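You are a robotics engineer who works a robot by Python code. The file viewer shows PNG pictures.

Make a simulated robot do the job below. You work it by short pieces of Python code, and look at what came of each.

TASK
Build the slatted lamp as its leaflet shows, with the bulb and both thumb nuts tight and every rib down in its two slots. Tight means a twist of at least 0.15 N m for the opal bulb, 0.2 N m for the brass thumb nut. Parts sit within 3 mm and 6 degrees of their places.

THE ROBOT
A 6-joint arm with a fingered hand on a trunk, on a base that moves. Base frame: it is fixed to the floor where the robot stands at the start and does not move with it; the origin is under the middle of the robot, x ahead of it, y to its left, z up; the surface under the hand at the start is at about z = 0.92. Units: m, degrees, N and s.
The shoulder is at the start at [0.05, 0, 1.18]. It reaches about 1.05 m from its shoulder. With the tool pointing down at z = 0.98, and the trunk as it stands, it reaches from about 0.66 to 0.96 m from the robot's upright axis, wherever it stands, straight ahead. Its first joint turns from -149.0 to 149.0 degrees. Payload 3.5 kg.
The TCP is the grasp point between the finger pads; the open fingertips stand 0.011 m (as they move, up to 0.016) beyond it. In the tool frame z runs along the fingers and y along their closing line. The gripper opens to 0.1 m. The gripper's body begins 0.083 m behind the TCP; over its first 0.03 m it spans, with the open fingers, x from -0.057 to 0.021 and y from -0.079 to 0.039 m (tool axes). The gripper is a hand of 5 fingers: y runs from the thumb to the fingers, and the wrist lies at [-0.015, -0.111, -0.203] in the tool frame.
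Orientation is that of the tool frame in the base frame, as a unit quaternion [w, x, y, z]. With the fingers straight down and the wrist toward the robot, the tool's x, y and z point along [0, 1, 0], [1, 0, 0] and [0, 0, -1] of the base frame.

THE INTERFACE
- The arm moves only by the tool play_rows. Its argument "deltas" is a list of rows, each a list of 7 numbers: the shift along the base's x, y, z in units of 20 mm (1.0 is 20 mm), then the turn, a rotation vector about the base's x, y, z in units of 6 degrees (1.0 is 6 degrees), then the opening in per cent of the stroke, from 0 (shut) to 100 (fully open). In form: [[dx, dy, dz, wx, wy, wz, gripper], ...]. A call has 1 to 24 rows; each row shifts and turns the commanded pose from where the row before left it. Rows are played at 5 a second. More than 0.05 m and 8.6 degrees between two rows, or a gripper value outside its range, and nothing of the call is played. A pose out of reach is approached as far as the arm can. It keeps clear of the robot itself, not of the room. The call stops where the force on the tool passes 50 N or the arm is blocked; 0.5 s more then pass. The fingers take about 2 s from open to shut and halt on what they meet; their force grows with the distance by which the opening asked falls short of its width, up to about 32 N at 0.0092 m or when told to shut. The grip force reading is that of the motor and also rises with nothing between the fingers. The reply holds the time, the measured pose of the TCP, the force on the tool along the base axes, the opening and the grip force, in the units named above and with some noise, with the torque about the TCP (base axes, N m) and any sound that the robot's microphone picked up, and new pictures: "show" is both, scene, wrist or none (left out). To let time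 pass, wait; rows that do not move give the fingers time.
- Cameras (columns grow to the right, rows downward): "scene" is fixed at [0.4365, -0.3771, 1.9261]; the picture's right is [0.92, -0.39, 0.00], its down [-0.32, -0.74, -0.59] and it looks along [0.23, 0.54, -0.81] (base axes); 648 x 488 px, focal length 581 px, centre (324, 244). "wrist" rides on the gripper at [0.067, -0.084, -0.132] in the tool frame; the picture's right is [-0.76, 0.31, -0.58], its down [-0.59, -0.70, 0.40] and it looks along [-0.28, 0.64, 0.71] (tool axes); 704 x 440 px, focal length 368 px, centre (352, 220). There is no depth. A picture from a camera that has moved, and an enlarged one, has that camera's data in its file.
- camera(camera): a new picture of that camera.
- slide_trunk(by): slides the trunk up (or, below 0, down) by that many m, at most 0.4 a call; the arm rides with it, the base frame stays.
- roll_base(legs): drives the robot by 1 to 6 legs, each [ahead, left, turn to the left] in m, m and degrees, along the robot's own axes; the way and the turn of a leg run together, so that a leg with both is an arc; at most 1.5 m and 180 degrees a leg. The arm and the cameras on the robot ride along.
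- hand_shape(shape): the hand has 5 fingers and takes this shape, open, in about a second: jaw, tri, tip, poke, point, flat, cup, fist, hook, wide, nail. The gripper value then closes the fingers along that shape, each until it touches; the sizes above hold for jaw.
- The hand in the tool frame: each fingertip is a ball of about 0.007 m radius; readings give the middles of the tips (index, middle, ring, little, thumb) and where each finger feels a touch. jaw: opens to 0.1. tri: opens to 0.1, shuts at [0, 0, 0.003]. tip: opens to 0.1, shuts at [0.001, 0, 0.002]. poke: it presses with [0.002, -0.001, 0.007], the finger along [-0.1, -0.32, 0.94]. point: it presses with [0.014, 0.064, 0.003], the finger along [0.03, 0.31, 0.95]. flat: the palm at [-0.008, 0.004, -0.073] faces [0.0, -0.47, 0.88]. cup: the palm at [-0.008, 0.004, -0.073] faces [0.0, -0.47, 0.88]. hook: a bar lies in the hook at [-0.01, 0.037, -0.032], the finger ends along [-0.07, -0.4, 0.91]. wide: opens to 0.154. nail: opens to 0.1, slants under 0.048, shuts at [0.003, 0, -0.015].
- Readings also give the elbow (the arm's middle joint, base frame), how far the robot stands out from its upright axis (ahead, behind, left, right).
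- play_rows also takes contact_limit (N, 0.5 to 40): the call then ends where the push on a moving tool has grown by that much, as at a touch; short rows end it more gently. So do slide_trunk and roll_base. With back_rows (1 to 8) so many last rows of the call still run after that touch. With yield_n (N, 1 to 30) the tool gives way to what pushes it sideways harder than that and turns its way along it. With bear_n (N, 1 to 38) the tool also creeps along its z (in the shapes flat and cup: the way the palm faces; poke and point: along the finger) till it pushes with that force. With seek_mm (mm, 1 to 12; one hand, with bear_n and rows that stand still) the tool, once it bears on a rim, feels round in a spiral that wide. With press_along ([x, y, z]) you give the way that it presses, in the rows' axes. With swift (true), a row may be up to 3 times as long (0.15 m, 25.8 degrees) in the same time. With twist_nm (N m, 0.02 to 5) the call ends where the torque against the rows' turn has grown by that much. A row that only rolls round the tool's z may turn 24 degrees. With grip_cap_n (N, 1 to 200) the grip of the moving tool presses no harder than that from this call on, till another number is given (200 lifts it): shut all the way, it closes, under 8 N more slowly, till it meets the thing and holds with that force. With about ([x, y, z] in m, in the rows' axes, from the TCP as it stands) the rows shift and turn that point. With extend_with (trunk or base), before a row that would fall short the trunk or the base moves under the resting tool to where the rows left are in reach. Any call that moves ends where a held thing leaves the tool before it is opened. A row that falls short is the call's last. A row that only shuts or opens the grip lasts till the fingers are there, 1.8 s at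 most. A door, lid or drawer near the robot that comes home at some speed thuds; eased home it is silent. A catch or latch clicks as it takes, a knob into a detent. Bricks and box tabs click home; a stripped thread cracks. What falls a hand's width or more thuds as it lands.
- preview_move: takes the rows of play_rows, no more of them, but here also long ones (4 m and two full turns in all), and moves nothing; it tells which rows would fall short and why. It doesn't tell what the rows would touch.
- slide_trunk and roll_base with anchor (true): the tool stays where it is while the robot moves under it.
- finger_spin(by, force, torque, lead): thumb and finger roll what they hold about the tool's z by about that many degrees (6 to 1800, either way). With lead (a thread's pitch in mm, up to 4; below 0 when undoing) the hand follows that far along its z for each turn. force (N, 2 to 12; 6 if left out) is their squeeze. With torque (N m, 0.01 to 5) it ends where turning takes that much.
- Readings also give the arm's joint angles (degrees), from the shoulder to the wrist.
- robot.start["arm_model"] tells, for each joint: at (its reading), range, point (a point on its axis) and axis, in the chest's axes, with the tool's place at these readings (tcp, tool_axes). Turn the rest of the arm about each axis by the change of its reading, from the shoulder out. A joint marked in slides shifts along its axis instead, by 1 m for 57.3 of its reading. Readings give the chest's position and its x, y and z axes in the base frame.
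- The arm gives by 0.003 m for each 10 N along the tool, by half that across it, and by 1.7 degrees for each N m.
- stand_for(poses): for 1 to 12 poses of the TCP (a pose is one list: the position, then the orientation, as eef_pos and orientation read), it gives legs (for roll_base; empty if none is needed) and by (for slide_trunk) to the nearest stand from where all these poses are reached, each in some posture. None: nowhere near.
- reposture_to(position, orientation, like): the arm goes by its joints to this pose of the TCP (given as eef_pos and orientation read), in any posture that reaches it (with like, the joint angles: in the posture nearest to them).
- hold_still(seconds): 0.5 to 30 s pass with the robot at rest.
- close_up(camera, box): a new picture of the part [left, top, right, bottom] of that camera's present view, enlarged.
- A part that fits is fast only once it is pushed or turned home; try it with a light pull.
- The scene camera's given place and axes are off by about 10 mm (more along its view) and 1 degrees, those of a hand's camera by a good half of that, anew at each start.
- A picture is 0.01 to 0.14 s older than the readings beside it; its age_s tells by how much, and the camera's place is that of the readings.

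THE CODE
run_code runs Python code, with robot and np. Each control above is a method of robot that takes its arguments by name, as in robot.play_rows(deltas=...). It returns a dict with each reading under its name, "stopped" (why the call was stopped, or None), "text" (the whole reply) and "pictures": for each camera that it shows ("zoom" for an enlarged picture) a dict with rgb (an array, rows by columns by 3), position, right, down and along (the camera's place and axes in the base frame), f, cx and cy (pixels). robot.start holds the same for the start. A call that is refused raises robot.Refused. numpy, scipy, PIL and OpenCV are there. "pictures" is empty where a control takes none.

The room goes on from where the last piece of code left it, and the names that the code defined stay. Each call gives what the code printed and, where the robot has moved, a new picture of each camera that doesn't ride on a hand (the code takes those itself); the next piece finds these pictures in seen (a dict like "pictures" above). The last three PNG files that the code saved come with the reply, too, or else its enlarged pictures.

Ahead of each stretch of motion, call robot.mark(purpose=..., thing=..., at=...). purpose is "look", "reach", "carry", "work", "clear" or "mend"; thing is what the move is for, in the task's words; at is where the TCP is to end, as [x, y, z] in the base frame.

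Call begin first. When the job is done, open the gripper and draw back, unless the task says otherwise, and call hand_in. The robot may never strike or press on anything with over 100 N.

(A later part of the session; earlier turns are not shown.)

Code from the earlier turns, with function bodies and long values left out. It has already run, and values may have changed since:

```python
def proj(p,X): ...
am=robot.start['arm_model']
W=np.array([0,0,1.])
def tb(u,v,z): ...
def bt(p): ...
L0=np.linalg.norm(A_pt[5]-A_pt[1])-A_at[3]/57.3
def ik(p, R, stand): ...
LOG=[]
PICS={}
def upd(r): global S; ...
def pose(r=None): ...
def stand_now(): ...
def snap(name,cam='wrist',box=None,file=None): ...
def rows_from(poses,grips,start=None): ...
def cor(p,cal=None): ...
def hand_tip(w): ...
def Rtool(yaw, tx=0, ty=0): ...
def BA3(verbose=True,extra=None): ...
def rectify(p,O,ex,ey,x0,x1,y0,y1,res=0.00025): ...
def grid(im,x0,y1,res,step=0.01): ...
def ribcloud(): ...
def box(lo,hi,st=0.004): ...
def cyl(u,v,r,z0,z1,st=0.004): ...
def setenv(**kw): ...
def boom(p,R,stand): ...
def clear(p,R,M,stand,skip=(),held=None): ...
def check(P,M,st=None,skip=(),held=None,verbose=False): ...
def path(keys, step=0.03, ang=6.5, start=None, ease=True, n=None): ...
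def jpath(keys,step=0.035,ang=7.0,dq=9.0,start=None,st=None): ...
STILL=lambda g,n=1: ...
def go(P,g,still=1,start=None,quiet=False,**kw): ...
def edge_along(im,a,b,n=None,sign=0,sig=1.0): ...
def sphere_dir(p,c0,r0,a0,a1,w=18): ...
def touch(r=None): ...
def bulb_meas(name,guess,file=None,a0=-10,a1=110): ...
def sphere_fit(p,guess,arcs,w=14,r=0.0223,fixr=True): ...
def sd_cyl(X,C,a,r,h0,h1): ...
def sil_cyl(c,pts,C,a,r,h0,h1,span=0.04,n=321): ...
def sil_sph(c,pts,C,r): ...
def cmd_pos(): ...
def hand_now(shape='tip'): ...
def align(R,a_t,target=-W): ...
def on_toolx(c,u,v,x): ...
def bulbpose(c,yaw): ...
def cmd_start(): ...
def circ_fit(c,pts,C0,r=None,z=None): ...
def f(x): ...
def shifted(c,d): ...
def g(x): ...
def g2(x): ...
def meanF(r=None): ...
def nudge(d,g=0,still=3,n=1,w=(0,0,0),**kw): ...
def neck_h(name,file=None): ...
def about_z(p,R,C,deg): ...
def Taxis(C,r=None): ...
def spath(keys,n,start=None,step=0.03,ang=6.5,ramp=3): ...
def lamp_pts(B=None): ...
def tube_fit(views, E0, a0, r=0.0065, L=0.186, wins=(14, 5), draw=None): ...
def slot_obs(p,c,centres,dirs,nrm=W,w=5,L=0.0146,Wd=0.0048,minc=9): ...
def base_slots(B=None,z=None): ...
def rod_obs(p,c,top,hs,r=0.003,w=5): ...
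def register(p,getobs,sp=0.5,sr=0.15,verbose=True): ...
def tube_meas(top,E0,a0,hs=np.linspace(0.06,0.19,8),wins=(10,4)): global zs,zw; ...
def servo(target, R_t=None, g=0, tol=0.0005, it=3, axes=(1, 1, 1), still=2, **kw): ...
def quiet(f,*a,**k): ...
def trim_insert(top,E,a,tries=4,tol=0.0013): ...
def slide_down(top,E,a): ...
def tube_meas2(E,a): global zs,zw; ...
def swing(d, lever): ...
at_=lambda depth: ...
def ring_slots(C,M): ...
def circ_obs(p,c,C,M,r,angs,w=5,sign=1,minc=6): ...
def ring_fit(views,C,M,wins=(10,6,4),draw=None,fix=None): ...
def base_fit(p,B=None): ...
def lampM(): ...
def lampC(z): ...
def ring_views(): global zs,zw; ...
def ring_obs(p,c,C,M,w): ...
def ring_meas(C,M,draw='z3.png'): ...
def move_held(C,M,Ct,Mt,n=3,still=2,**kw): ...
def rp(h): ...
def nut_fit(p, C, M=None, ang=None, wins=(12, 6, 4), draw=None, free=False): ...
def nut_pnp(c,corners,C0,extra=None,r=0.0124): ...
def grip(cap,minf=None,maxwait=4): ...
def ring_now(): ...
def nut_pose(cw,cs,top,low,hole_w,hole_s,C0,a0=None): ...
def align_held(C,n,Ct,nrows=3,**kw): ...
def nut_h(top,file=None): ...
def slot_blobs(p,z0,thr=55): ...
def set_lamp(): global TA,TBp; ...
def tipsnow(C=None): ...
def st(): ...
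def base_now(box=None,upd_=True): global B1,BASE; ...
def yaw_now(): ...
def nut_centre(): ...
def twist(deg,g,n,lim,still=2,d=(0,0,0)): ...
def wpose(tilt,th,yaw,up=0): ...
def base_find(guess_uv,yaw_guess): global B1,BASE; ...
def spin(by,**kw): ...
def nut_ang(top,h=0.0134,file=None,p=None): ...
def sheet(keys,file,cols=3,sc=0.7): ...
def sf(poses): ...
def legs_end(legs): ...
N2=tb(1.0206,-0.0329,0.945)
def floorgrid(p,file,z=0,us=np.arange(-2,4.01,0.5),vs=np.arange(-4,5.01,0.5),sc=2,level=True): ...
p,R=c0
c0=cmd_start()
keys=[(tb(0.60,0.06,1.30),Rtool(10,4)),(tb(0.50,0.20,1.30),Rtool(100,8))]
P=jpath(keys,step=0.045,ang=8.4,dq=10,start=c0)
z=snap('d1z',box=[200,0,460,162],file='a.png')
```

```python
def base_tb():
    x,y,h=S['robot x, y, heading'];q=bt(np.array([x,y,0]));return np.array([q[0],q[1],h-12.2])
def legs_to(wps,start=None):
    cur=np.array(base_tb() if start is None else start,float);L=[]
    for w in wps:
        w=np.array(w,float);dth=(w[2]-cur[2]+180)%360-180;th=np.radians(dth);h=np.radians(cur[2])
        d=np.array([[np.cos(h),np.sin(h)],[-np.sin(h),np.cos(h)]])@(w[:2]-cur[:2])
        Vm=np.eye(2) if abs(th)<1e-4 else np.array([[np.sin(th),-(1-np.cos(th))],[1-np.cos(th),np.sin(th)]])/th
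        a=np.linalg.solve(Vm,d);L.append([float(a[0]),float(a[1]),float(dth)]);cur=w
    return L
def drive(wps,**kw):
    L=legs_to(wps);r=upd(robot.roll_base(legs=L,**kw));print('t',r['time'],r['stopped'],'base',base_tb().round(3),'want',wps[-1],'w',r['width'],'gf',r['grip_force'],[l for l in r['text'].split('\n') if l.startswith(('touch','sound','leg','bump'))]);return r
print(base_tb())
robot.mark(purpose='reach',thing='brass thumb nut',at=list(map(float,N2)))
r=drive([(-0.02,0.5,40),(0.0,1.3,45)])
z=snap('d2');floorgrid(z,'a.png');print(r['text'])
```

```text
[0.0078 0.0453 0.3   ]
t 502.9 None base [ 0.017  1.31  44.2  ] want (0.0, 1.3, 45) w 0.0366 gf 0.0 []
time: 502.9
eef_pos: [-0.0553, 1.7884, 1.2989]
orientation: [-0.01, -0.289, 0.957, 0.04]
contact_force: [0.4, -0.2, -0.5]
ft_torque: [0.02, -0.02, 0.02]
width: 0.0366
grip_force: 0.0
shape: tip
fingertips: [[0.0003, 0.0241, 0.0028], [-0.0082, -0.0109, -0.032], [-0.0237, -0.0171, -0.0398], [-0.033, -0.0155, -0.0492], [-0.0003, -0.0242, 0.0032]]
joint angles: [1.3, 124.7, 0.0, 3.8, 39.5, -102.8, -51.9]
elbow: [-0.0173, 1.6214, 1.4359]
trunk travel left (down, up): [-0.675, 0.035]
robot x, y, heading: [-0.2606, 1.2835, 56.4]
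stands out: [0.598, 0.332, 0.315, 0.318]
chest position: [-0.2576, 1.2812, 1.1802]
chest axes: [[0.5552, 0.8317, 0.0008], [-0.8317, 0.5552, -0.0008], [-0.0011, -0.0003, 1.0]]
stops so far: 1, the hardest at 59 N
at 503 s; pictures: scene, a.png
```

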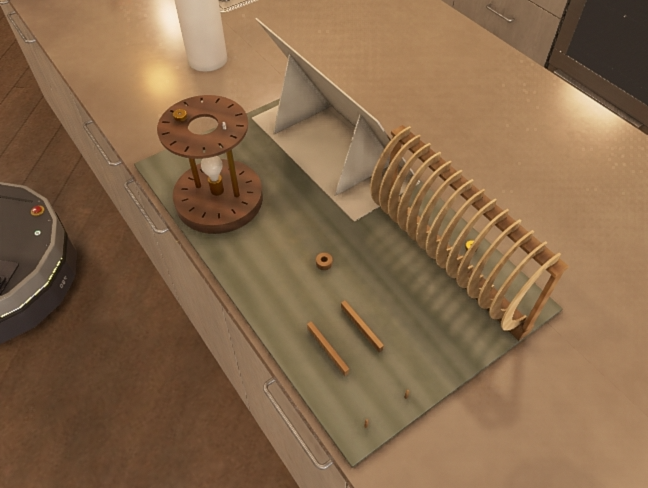

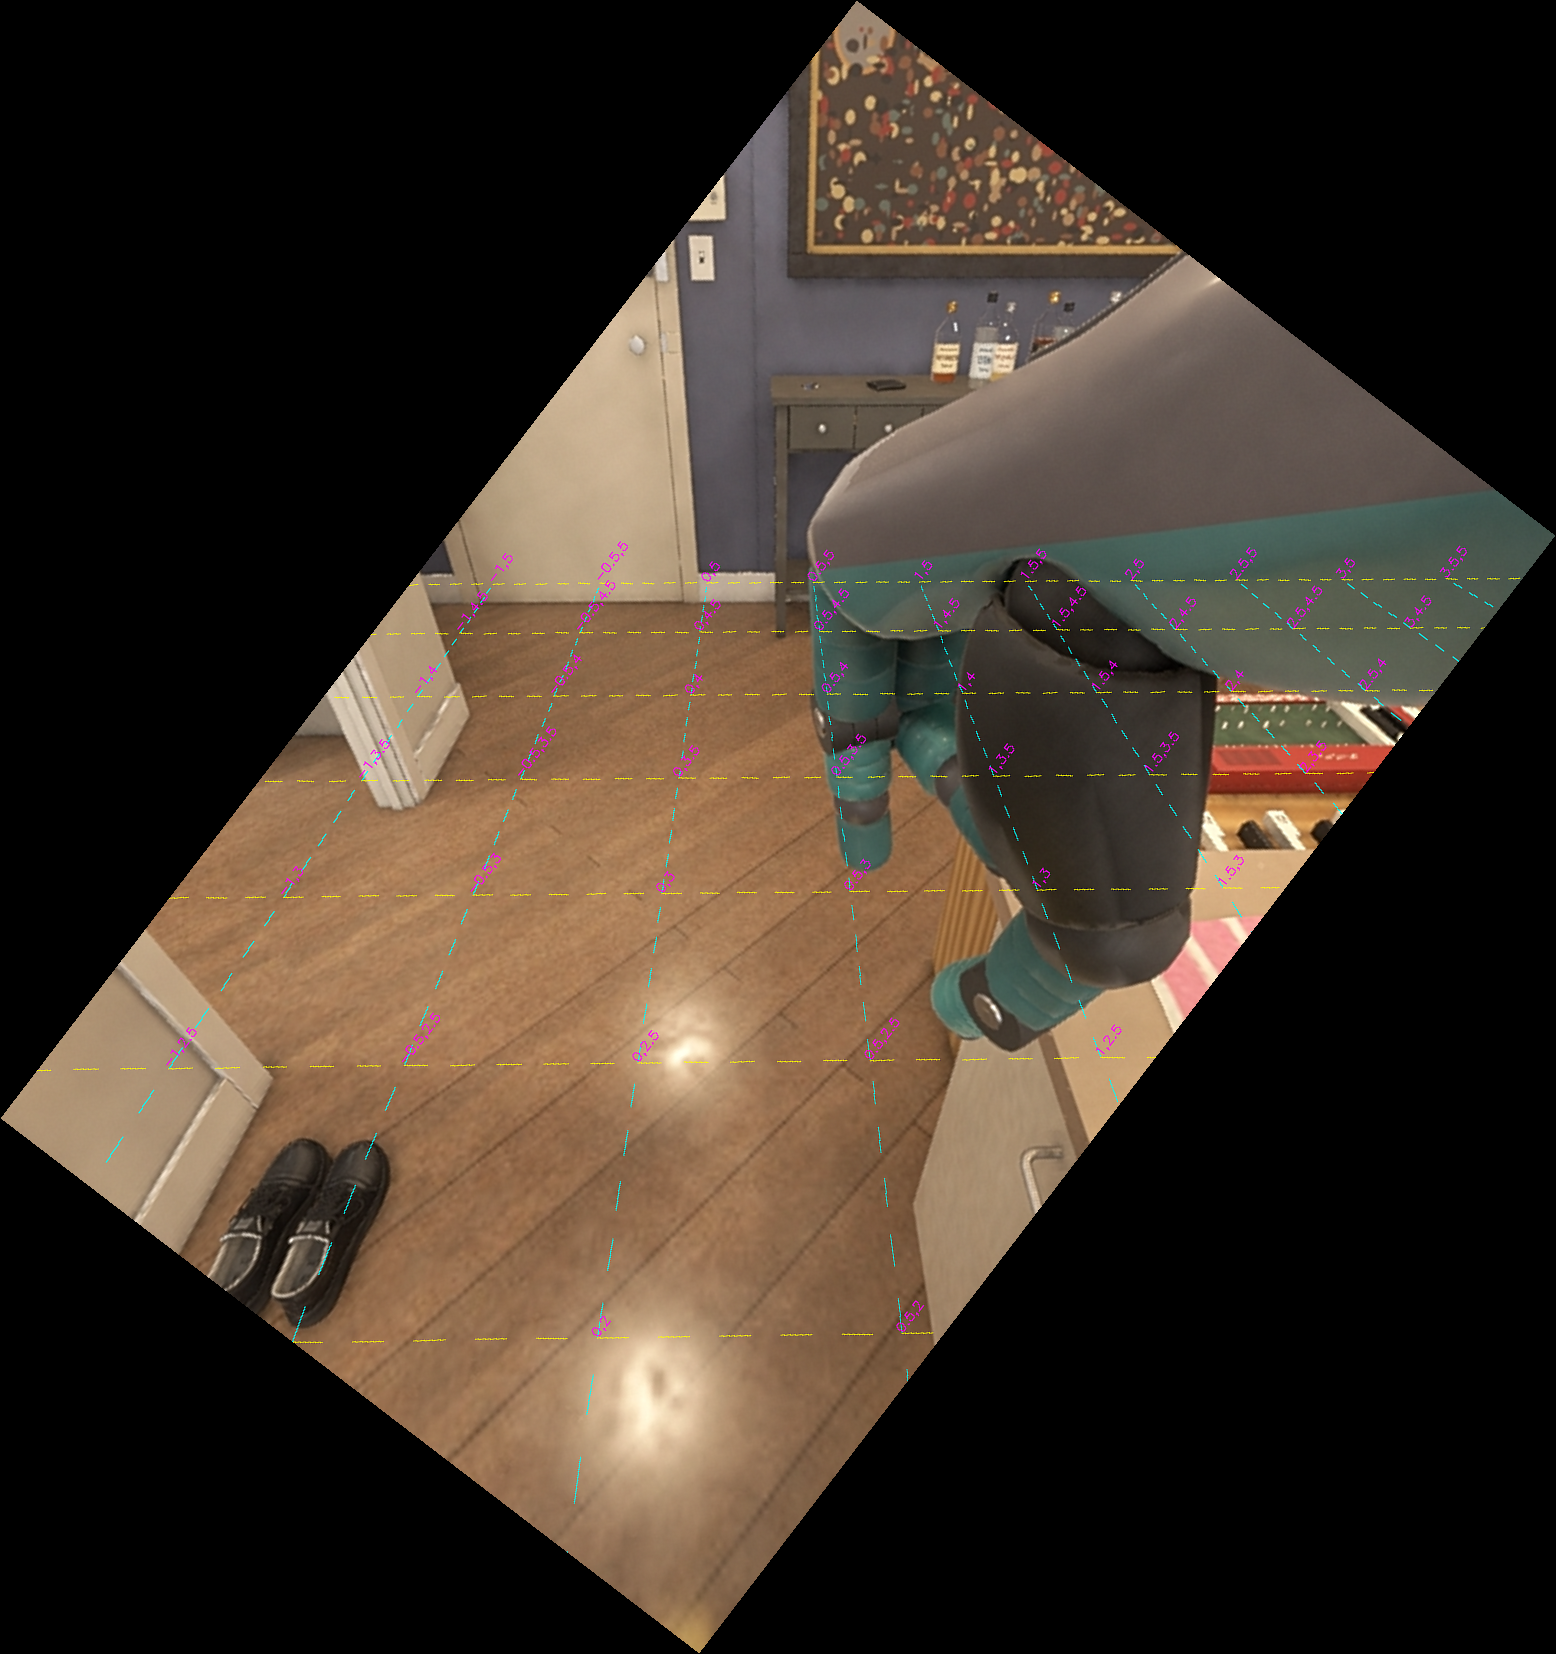

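```python
r=drive([(0.035,2.45,44),(0.04,2.95,15)])
z=snap('d3');floorgrid(z,'a.png',vs=np.arange(-4,6.01,0.5))
```

```text
t 511.5 None base [ 0.051  2.933 13.8  ] want (0.04, 2.95, 15) w 0.0366 gf 0.0 []
at 511 s; pictures: scene, a.png
```

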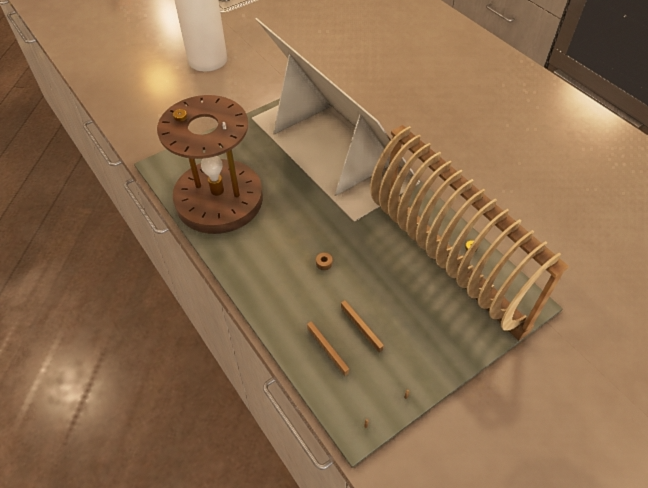

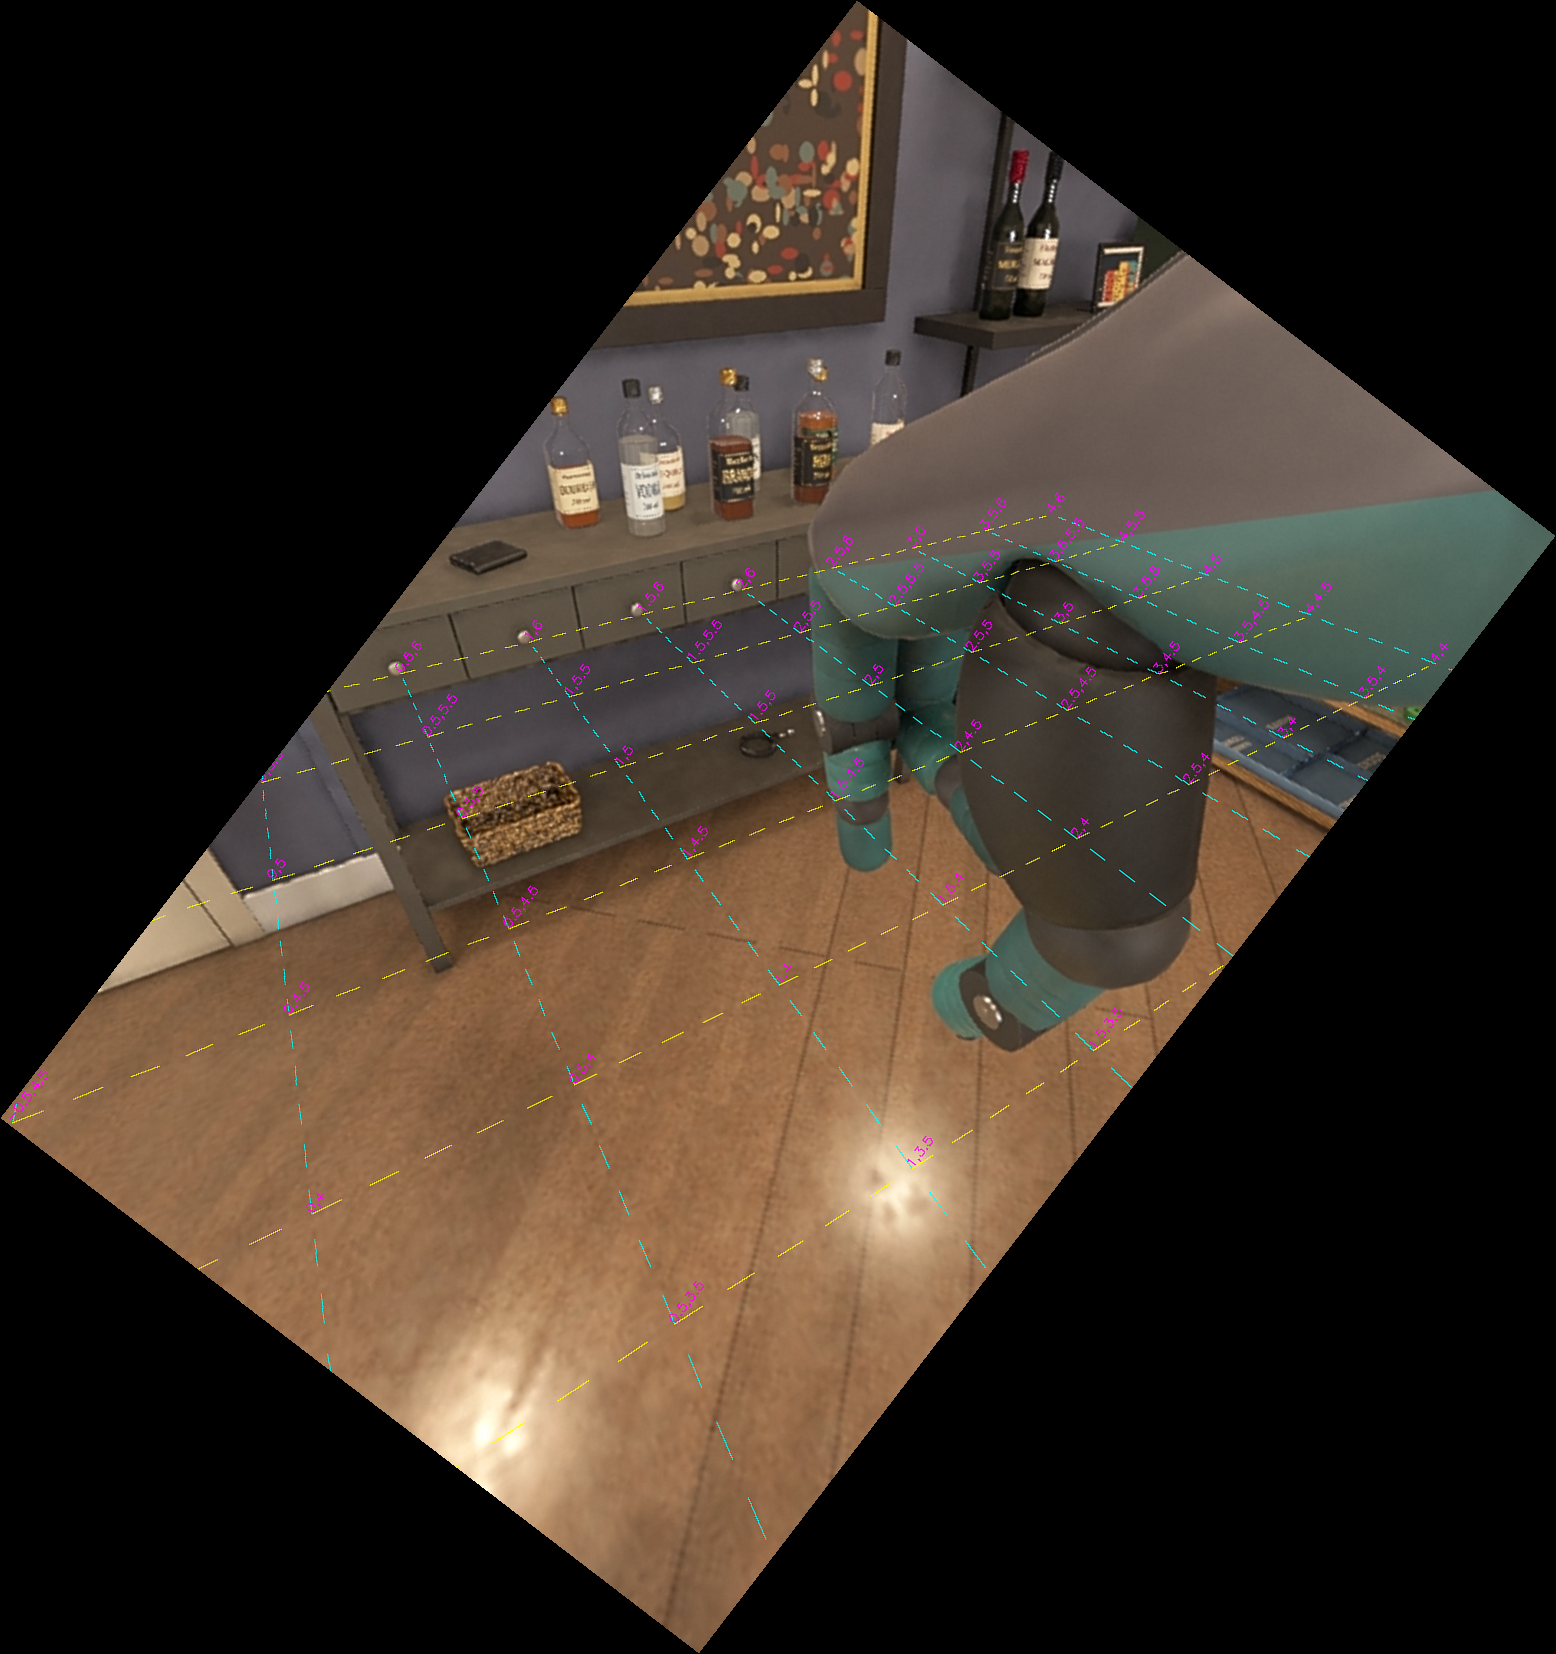

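```python
r=drive([(0.35,3.70,-62)])
z=snap('d4');floorgrid(z,'a.png',vs=np.arange(-4,6.01,0.5))
```

```text
t 516.9 None base [  0.347   3.707 -61.4  ] want (0.35, 3.7, -62) w 0.0366 gf 0.1 []
at 517 s; pictures: scene, a.png
```

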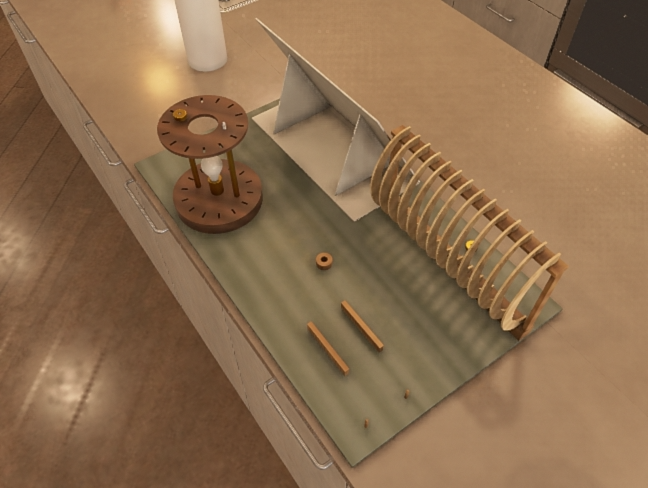

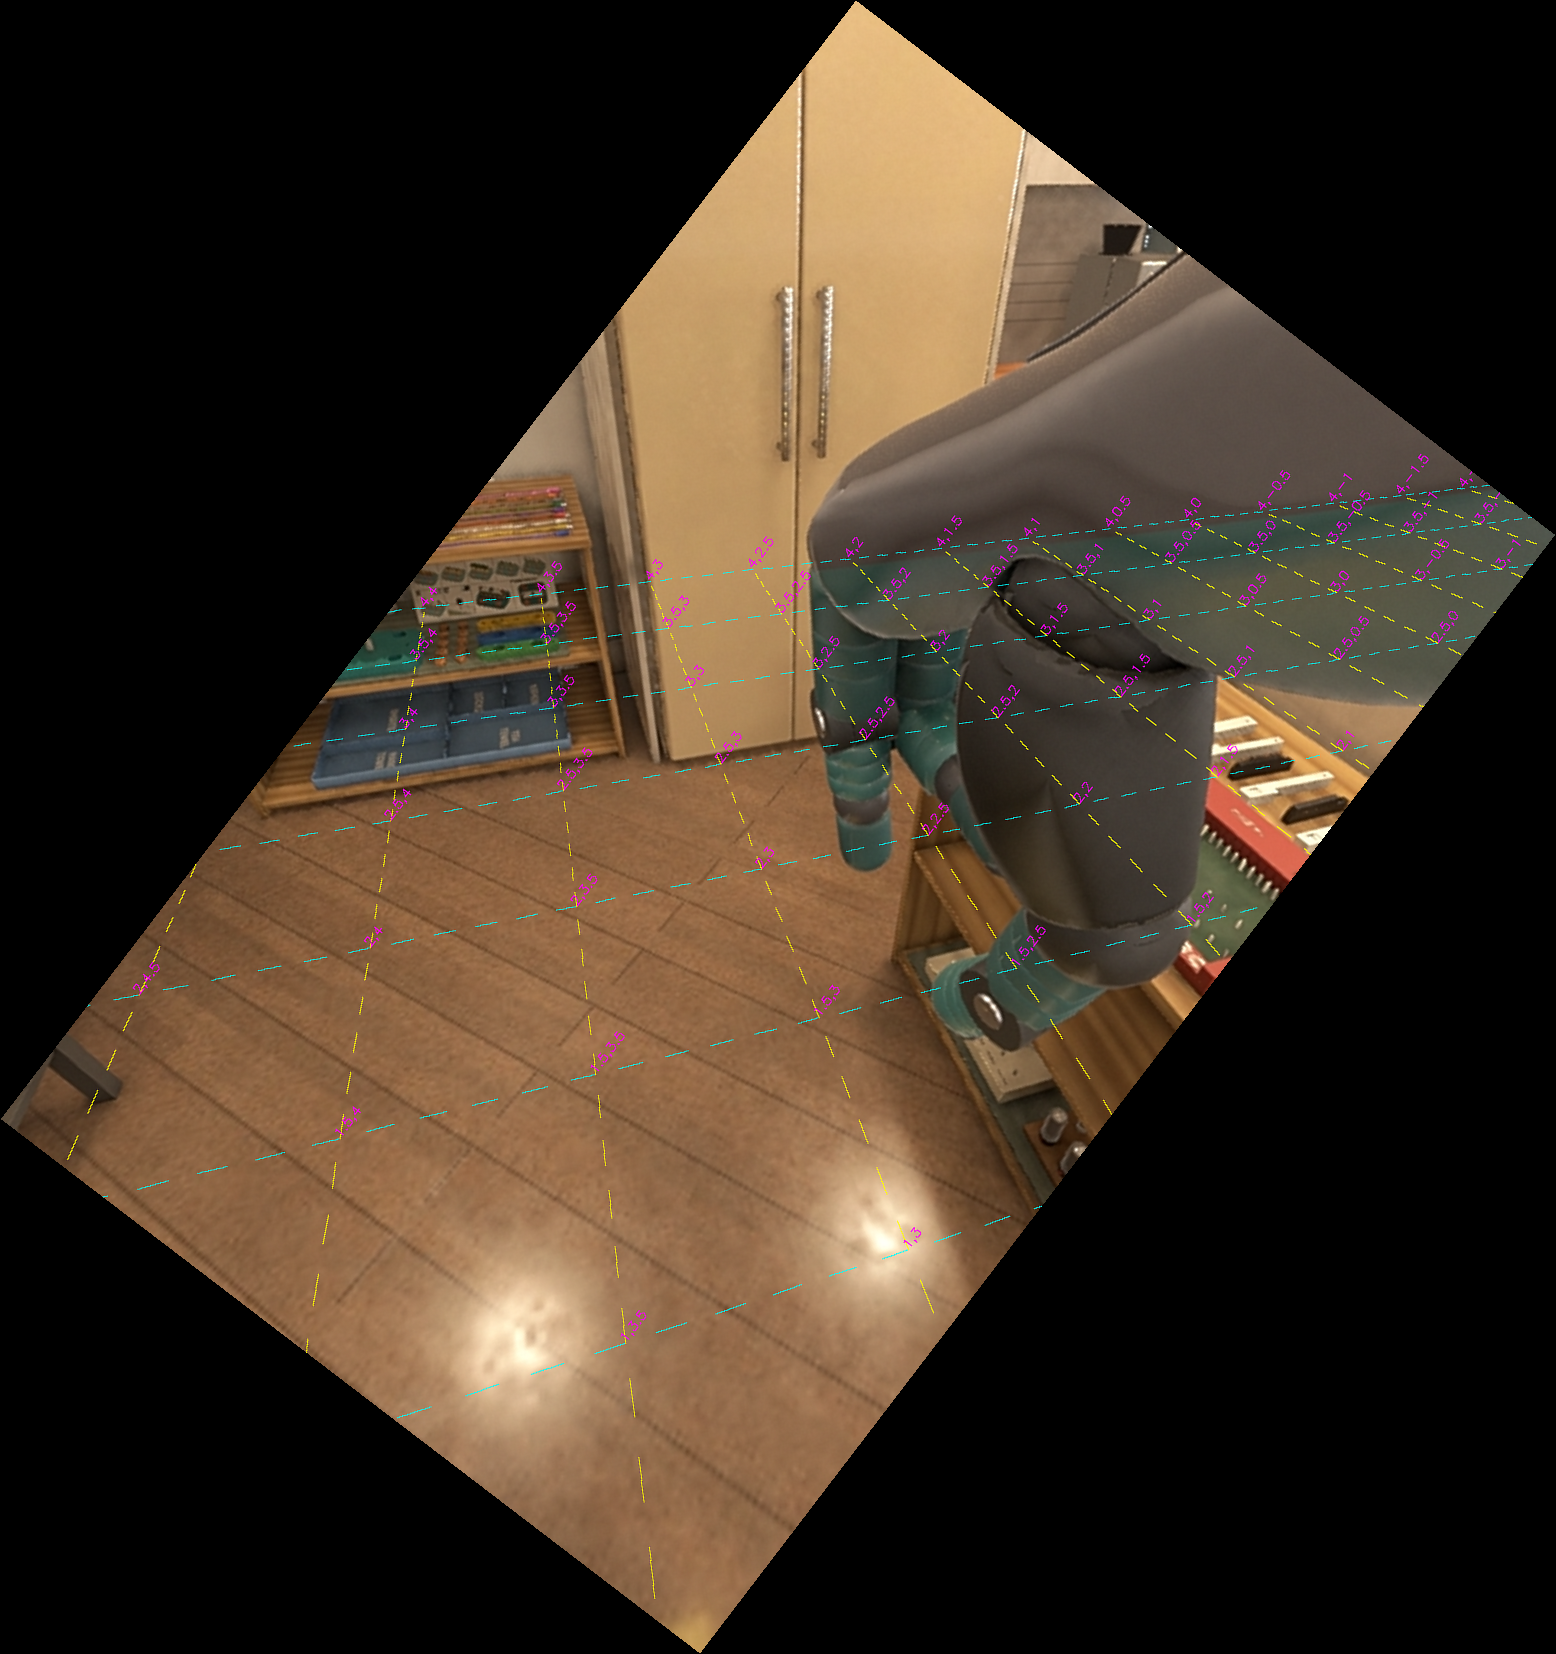

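```python
r=drive([(1.35,3.42,-85),(2.03,3.22,-132)])
z=snap('d5');floorgrid(z,'a.png',vs=np.arange(-4,6.01,0.5));print(S['stands out'])
```

```text
t 526.3 None base [   2.032    3.224 -132.6  ] want (2.03, 3.22, -132) w 0.0366 gf 0.1 []
[0.598, 0.332, 0.31, 0.314]
at 526 s; pictures: scene, a.png
```

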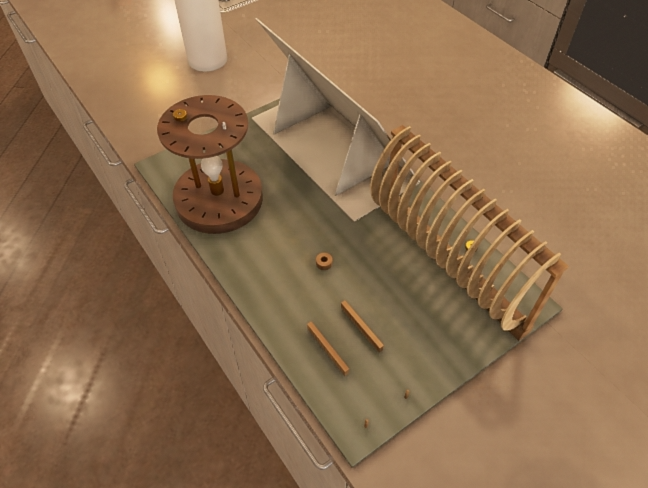

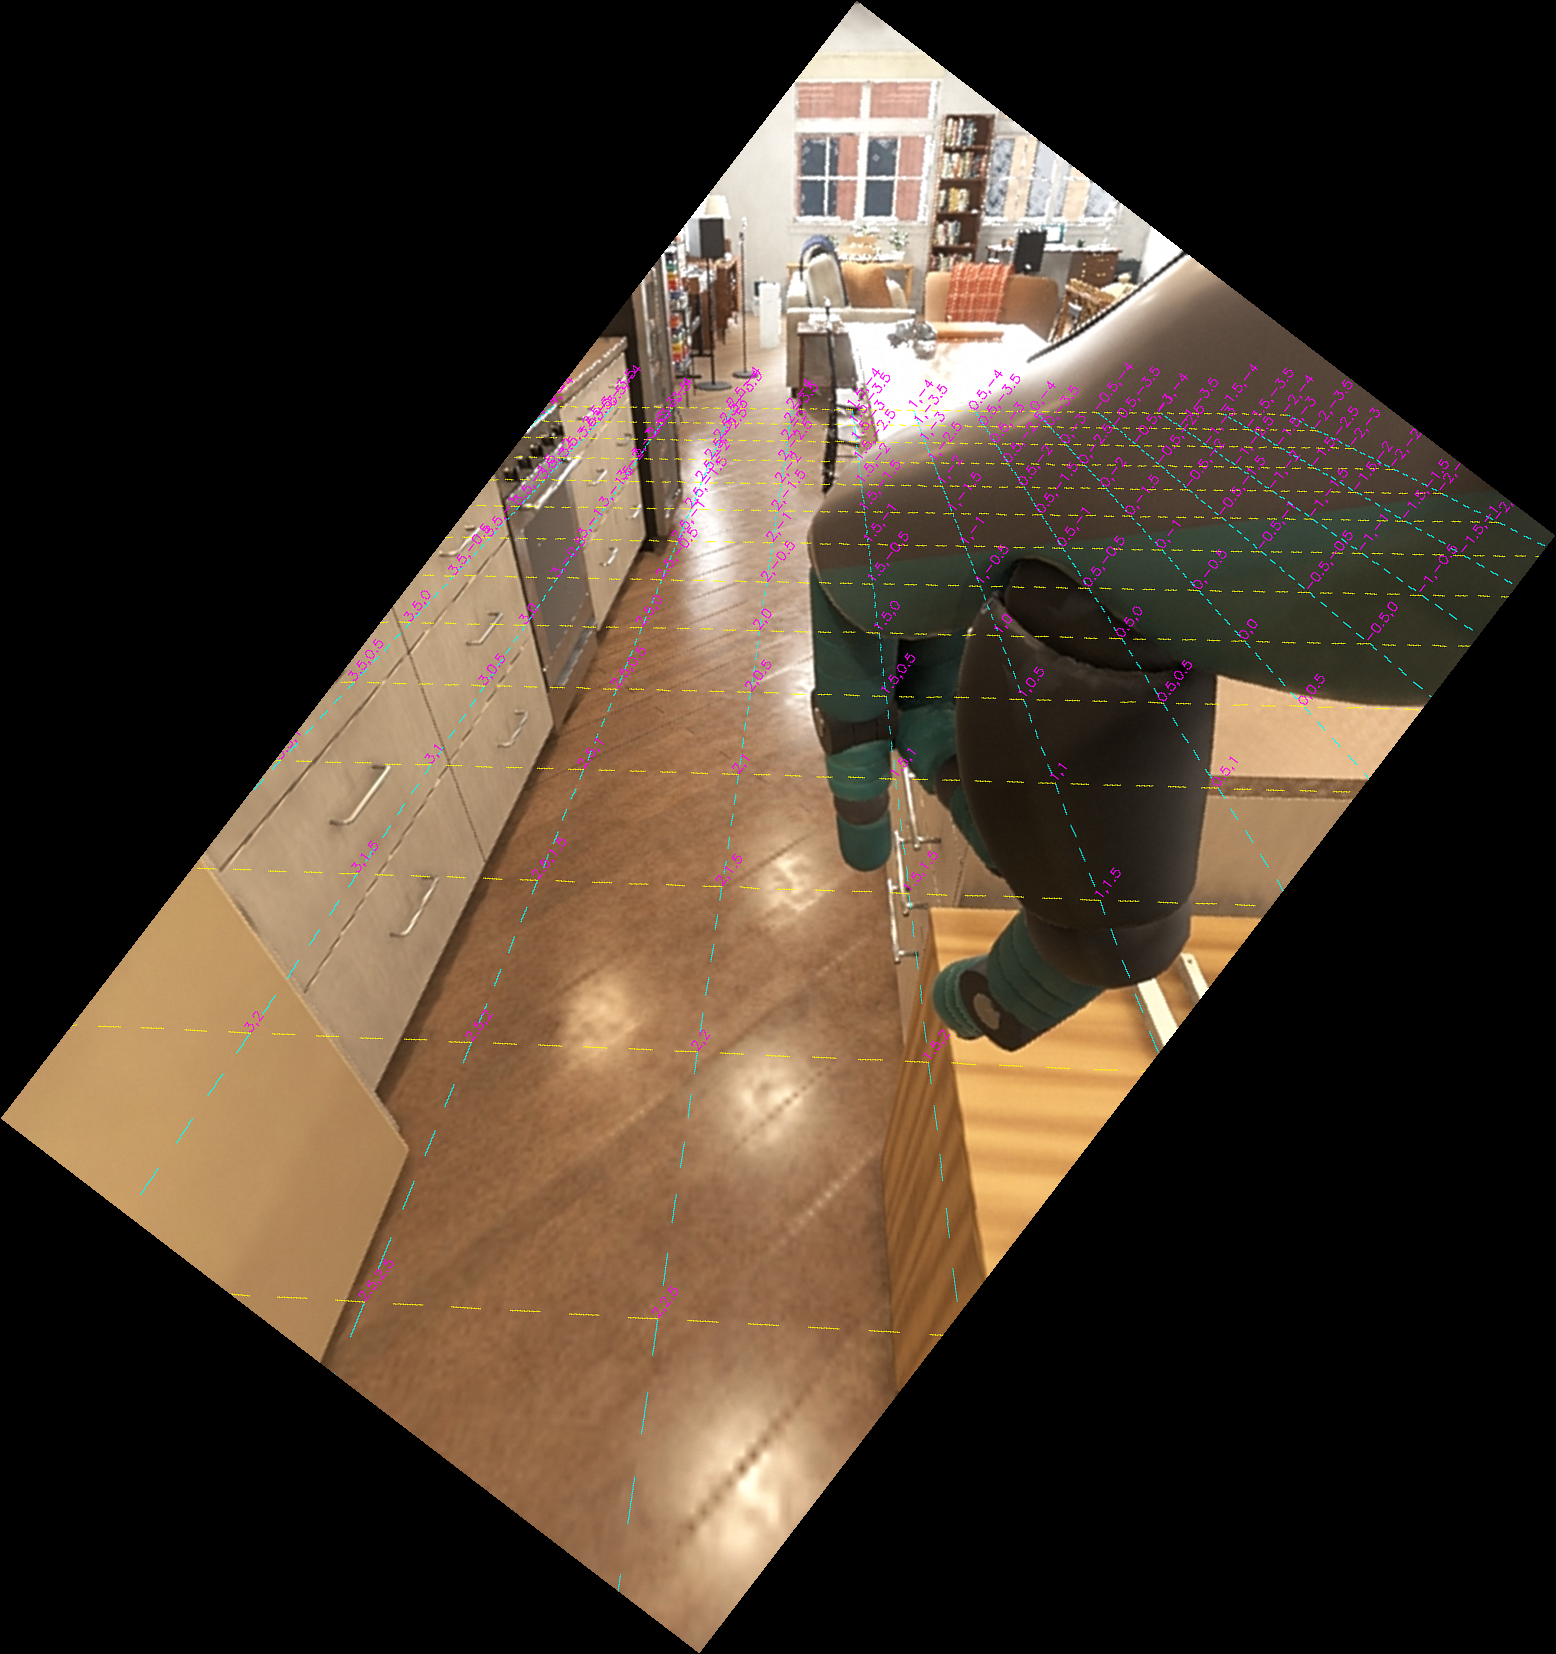

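```python
r=drive([(2.065,2.0,-133),(2.08,0.75,-140)])
z=snap('d6');floorgrid(z,'a.png',vs=np.arange(-4,6.01,0.5));print(S['stands out'])
```

```text
t 538.4 None base [   2.089    0.772 -139.6  ] want (2.08, 0.75, -140) w 0.0366 gf 0.1 []
[0.597, 0.333, 0.31, 0.31]
at 538 s; pictures: scene, a.png
```

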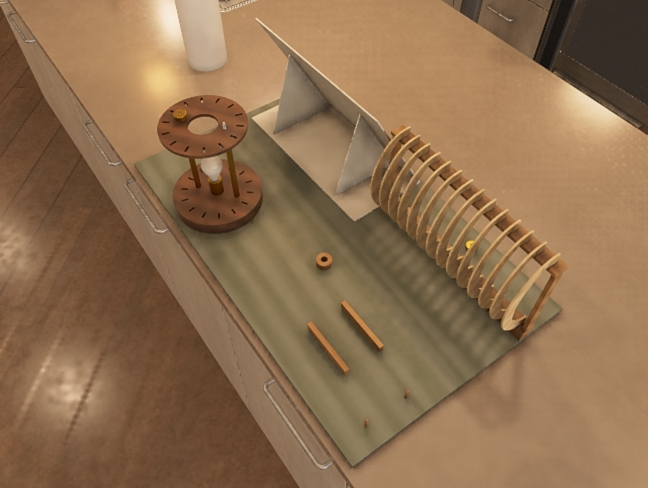

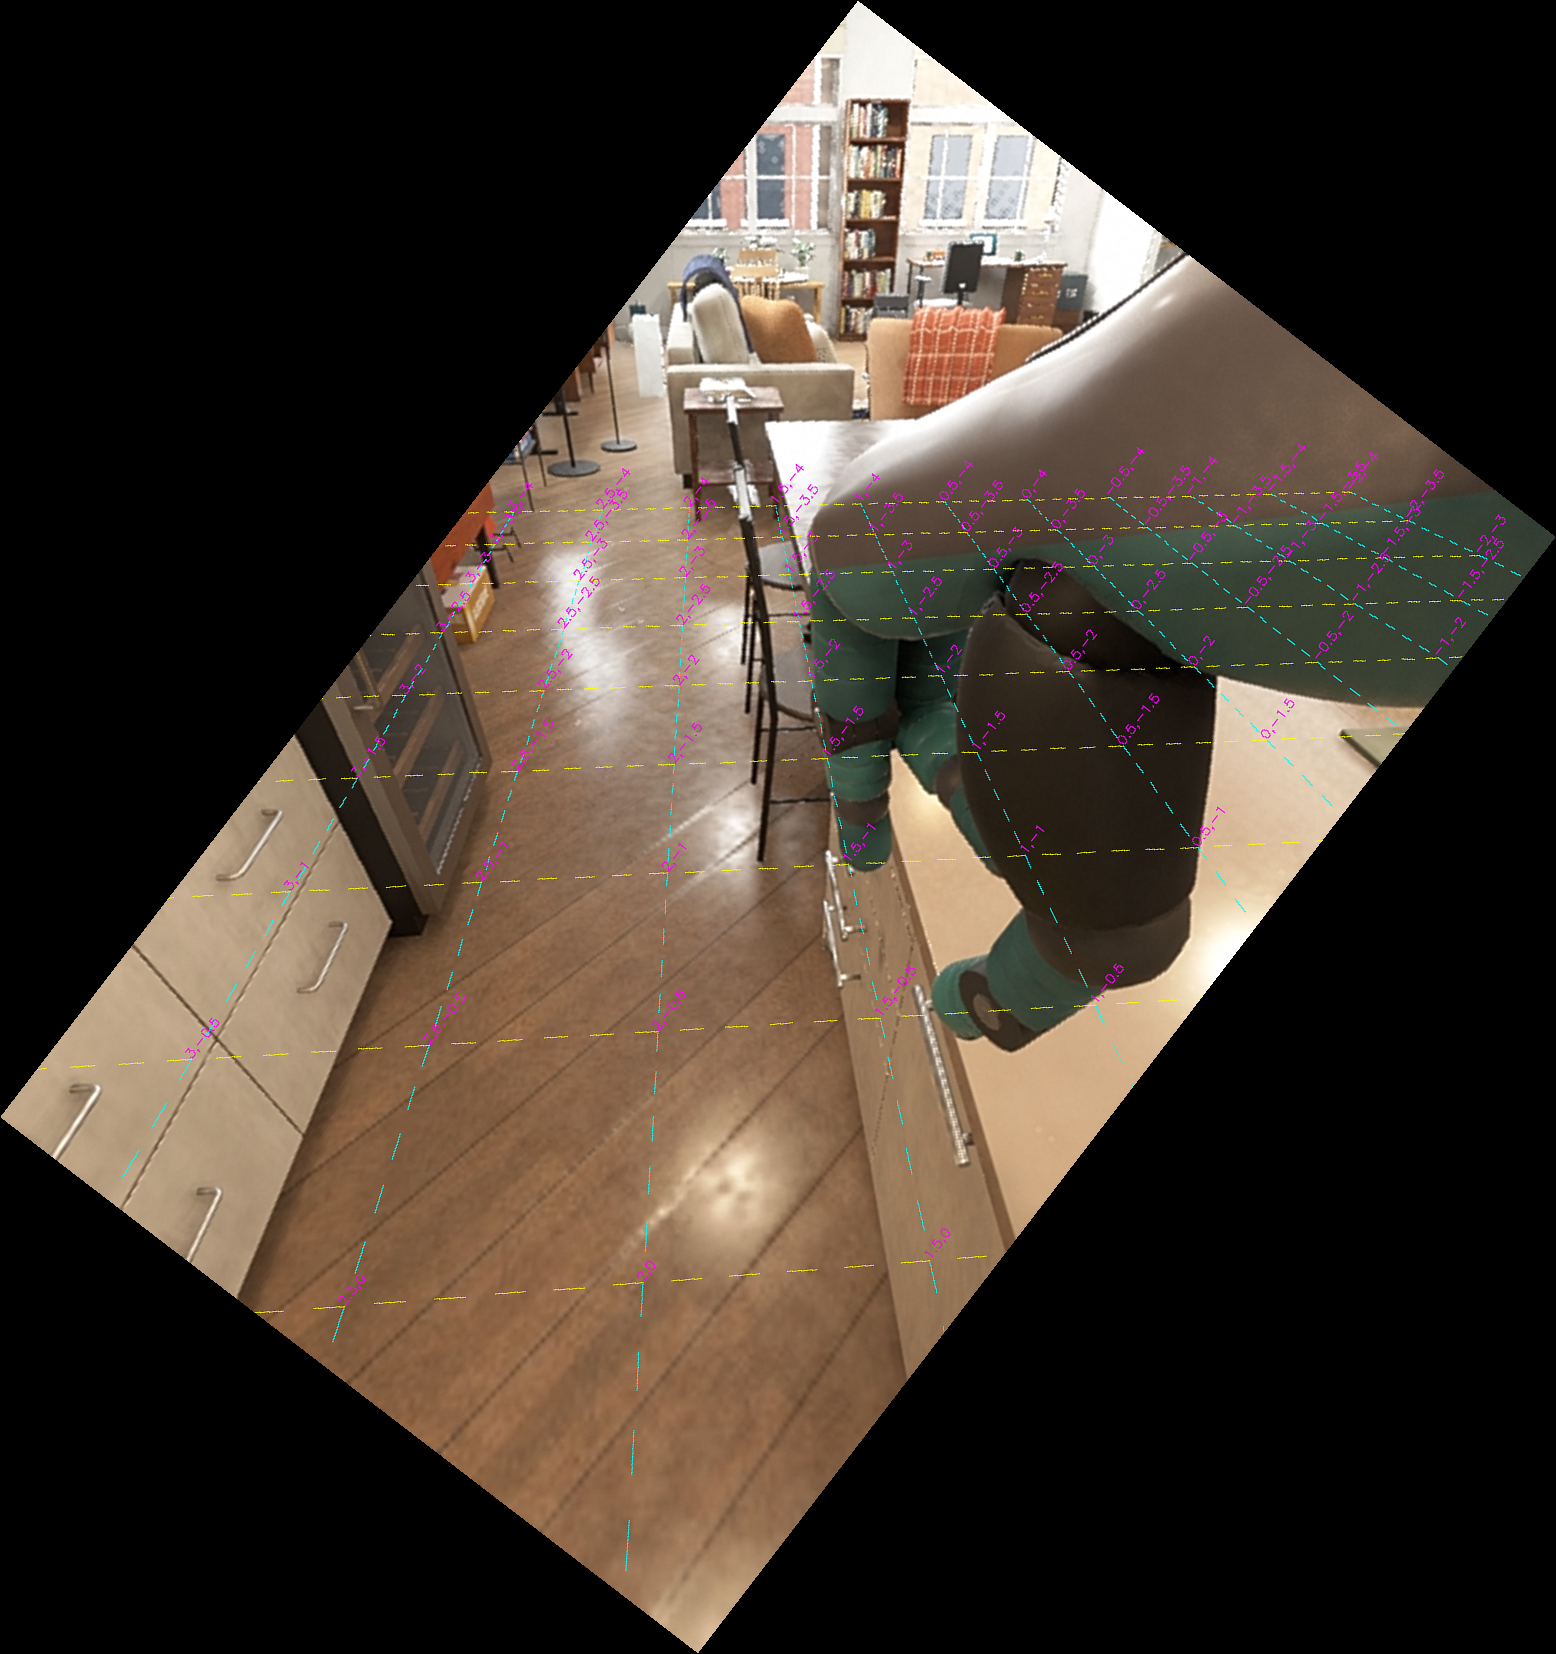

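```python
r=drive([(2.05,0.25,-170),(1.99,-0.03,-180)])
print(S['stands out'],stand_now(),bt(pose()[0]),yaw_now())
uv=proj(cor(PICS['s0']),tb(1.0206,-0.0329,0.9477));z=snap('n2b',cam='scene',box=[uv[0]-20,uv[1]-13,uv[0]+20,uv[1]+17],file='a.png')
setenv(pot=cyl(1.45,-0.39,0.085,0.925,1.10),mat=box([0.543,-0.243,0.925],[1.068,0.61,0.931],0.008))
setenv(rack=np.r_[box([0.943,-0.245,1.135],[0.973,0.168,1.156]),box([0.935,-0.245,0.925],[0.98,0.168,0.962]),box([0.943,-0.245,0.93],[0.973,-0.235,1.156]),box([0.943,0.158,0.93],[0.973,0.168,1.156])])
for tx in (0,4,8,12):
    R1=Rtool(180,tx);print(tx,ik(N2,R1,stand_now())[0].round(1),clear(N2,R1,hand_tip(0.036),stand_now(),skip=('mat','counter')))
```

```text
t 543.4 None base [   1.989   -0.031 -180.   ] want (1.99, -0.03, -180) w 0.0366 gf 0.0 []
[0.598, 0.333, 0.313, 0.31] [1.9498, 0.3865, np.float64(-167.86642790341477), 1.1799] [ 1.4536 -0.146   1.2978] -112.6406835222874
0 [  1.1  87.7   0.   18.6   0.9 -50.7  -1.5] (0.0026, 'rack', 'f01')
4 [  1.1  87.1   0.   17.9   1.1 -46.   -1.7] (0.004, 'rack', 'f01')
8 [  1.1  86.3   0.   17.1   1.3 -41.3  -1.8] (0.0052, 'rack', 'f01')
12 [  1.2  85.5   0.   16.5   1.6 -36.5  -2.1] (0.0059, 'rack', 'f01')
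at 543 s; pictures: scene, a.png
```

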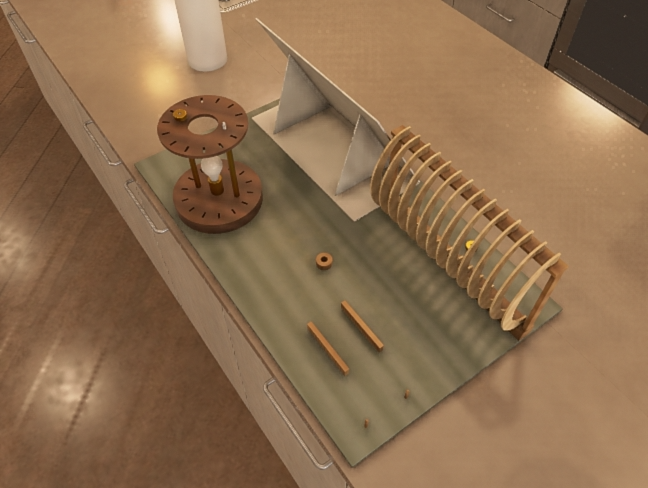

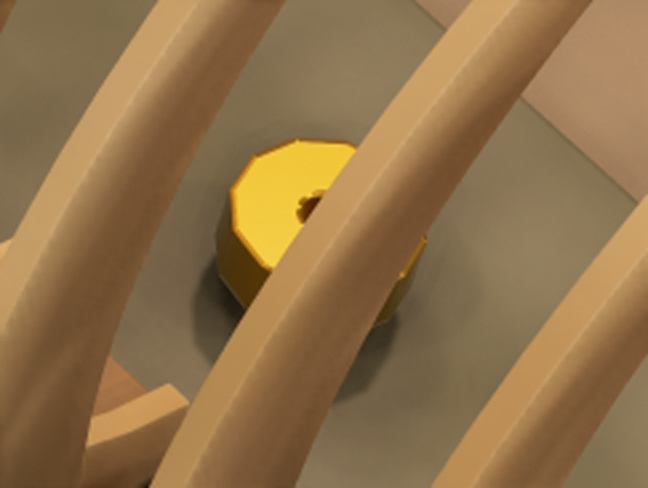

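```python
print([ (j.get('range')) for j in (am['joints'] if 'joints' in am else [])], L0)
c0=cmd_start();R1=Rtool(180,6)
keys=[(tb(1.28,-0.06,1.20),Rtool(-160,6)),(tb(1.075,-0.033,1.02),R1)]
P=jpath(keys,step=0.045,ang=8,start=c0)
check(P,hand_now('tip'))
rows=rows_from(P,[38]*len(P),c0);print(robot.preview_move(deltas=rows[:24])['text'][:400])
robot.mark(purpose='reach',thing='brass thumb nut',at=list(map(float,N2)))
r=go(P,38,still=2,start=c0)
z=snap('n3',file='w.png');print(proj(cor(z),tb(1.0206,-0.0329,0.9477)))
```

```text
[] 0.48004995432932634
n 14 qmin [   1.2   92.4    3.7    1.2 -100.3  -49.7] qmax [  3.5 123.8  14.3  37.7 -49.3  -1.7] dq 5.4 clear (0.0817, 'mat', 'f02') at 13
every row is in reach
fingertips at the last pose, as now bent (base frame): [[1.034, 0.19, 1.019], [1.07, 0.207, 1.051], [1.073, 0.223, 1.058], [1.071, 0.231, 1.067], [1.082, 0.2, 1.014]]
t 547.6 stop None at [ 1.0766 -0.033   1.0192] err mm [ 1.6  0.  -0.8] deg [-0.11 -0.2   0.16] F [0.1 0.6 0.6] w 0.0397 gf 0.1
[318.5614 268.1963]
at 548 s; pictures: scene, w.png
```

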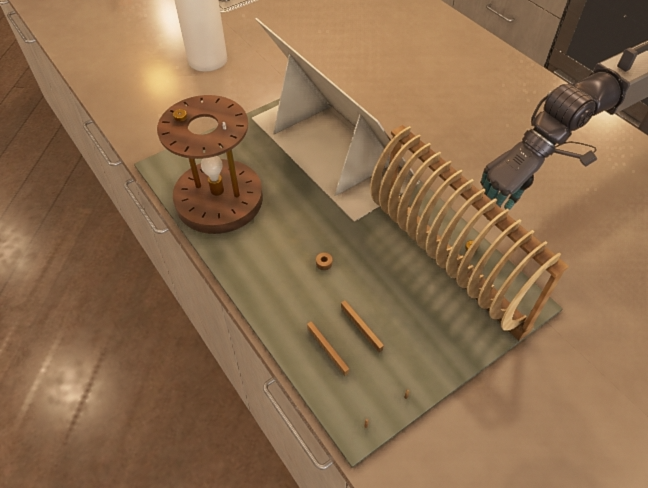

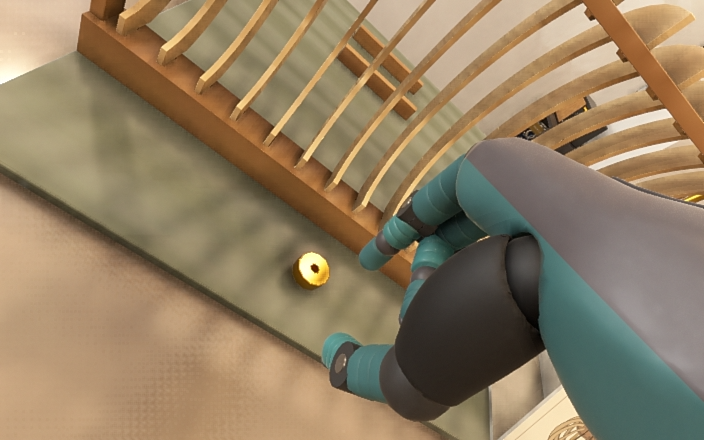

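```python
z=snap('n3z',box=[272,244,352,294],file='a.png')
z1=snap('rk1',box=[70,0,310,150],file='b.png')
z2=snap('rk2',box=[544,0,704,100],file='c.png')
z3=snap('rk3',box=[210,90,402,210]);z4=snap('rk4',box=[544,80,704,180])
```

```text
at 548 s; pictures: a.png, b.png, c.png
```

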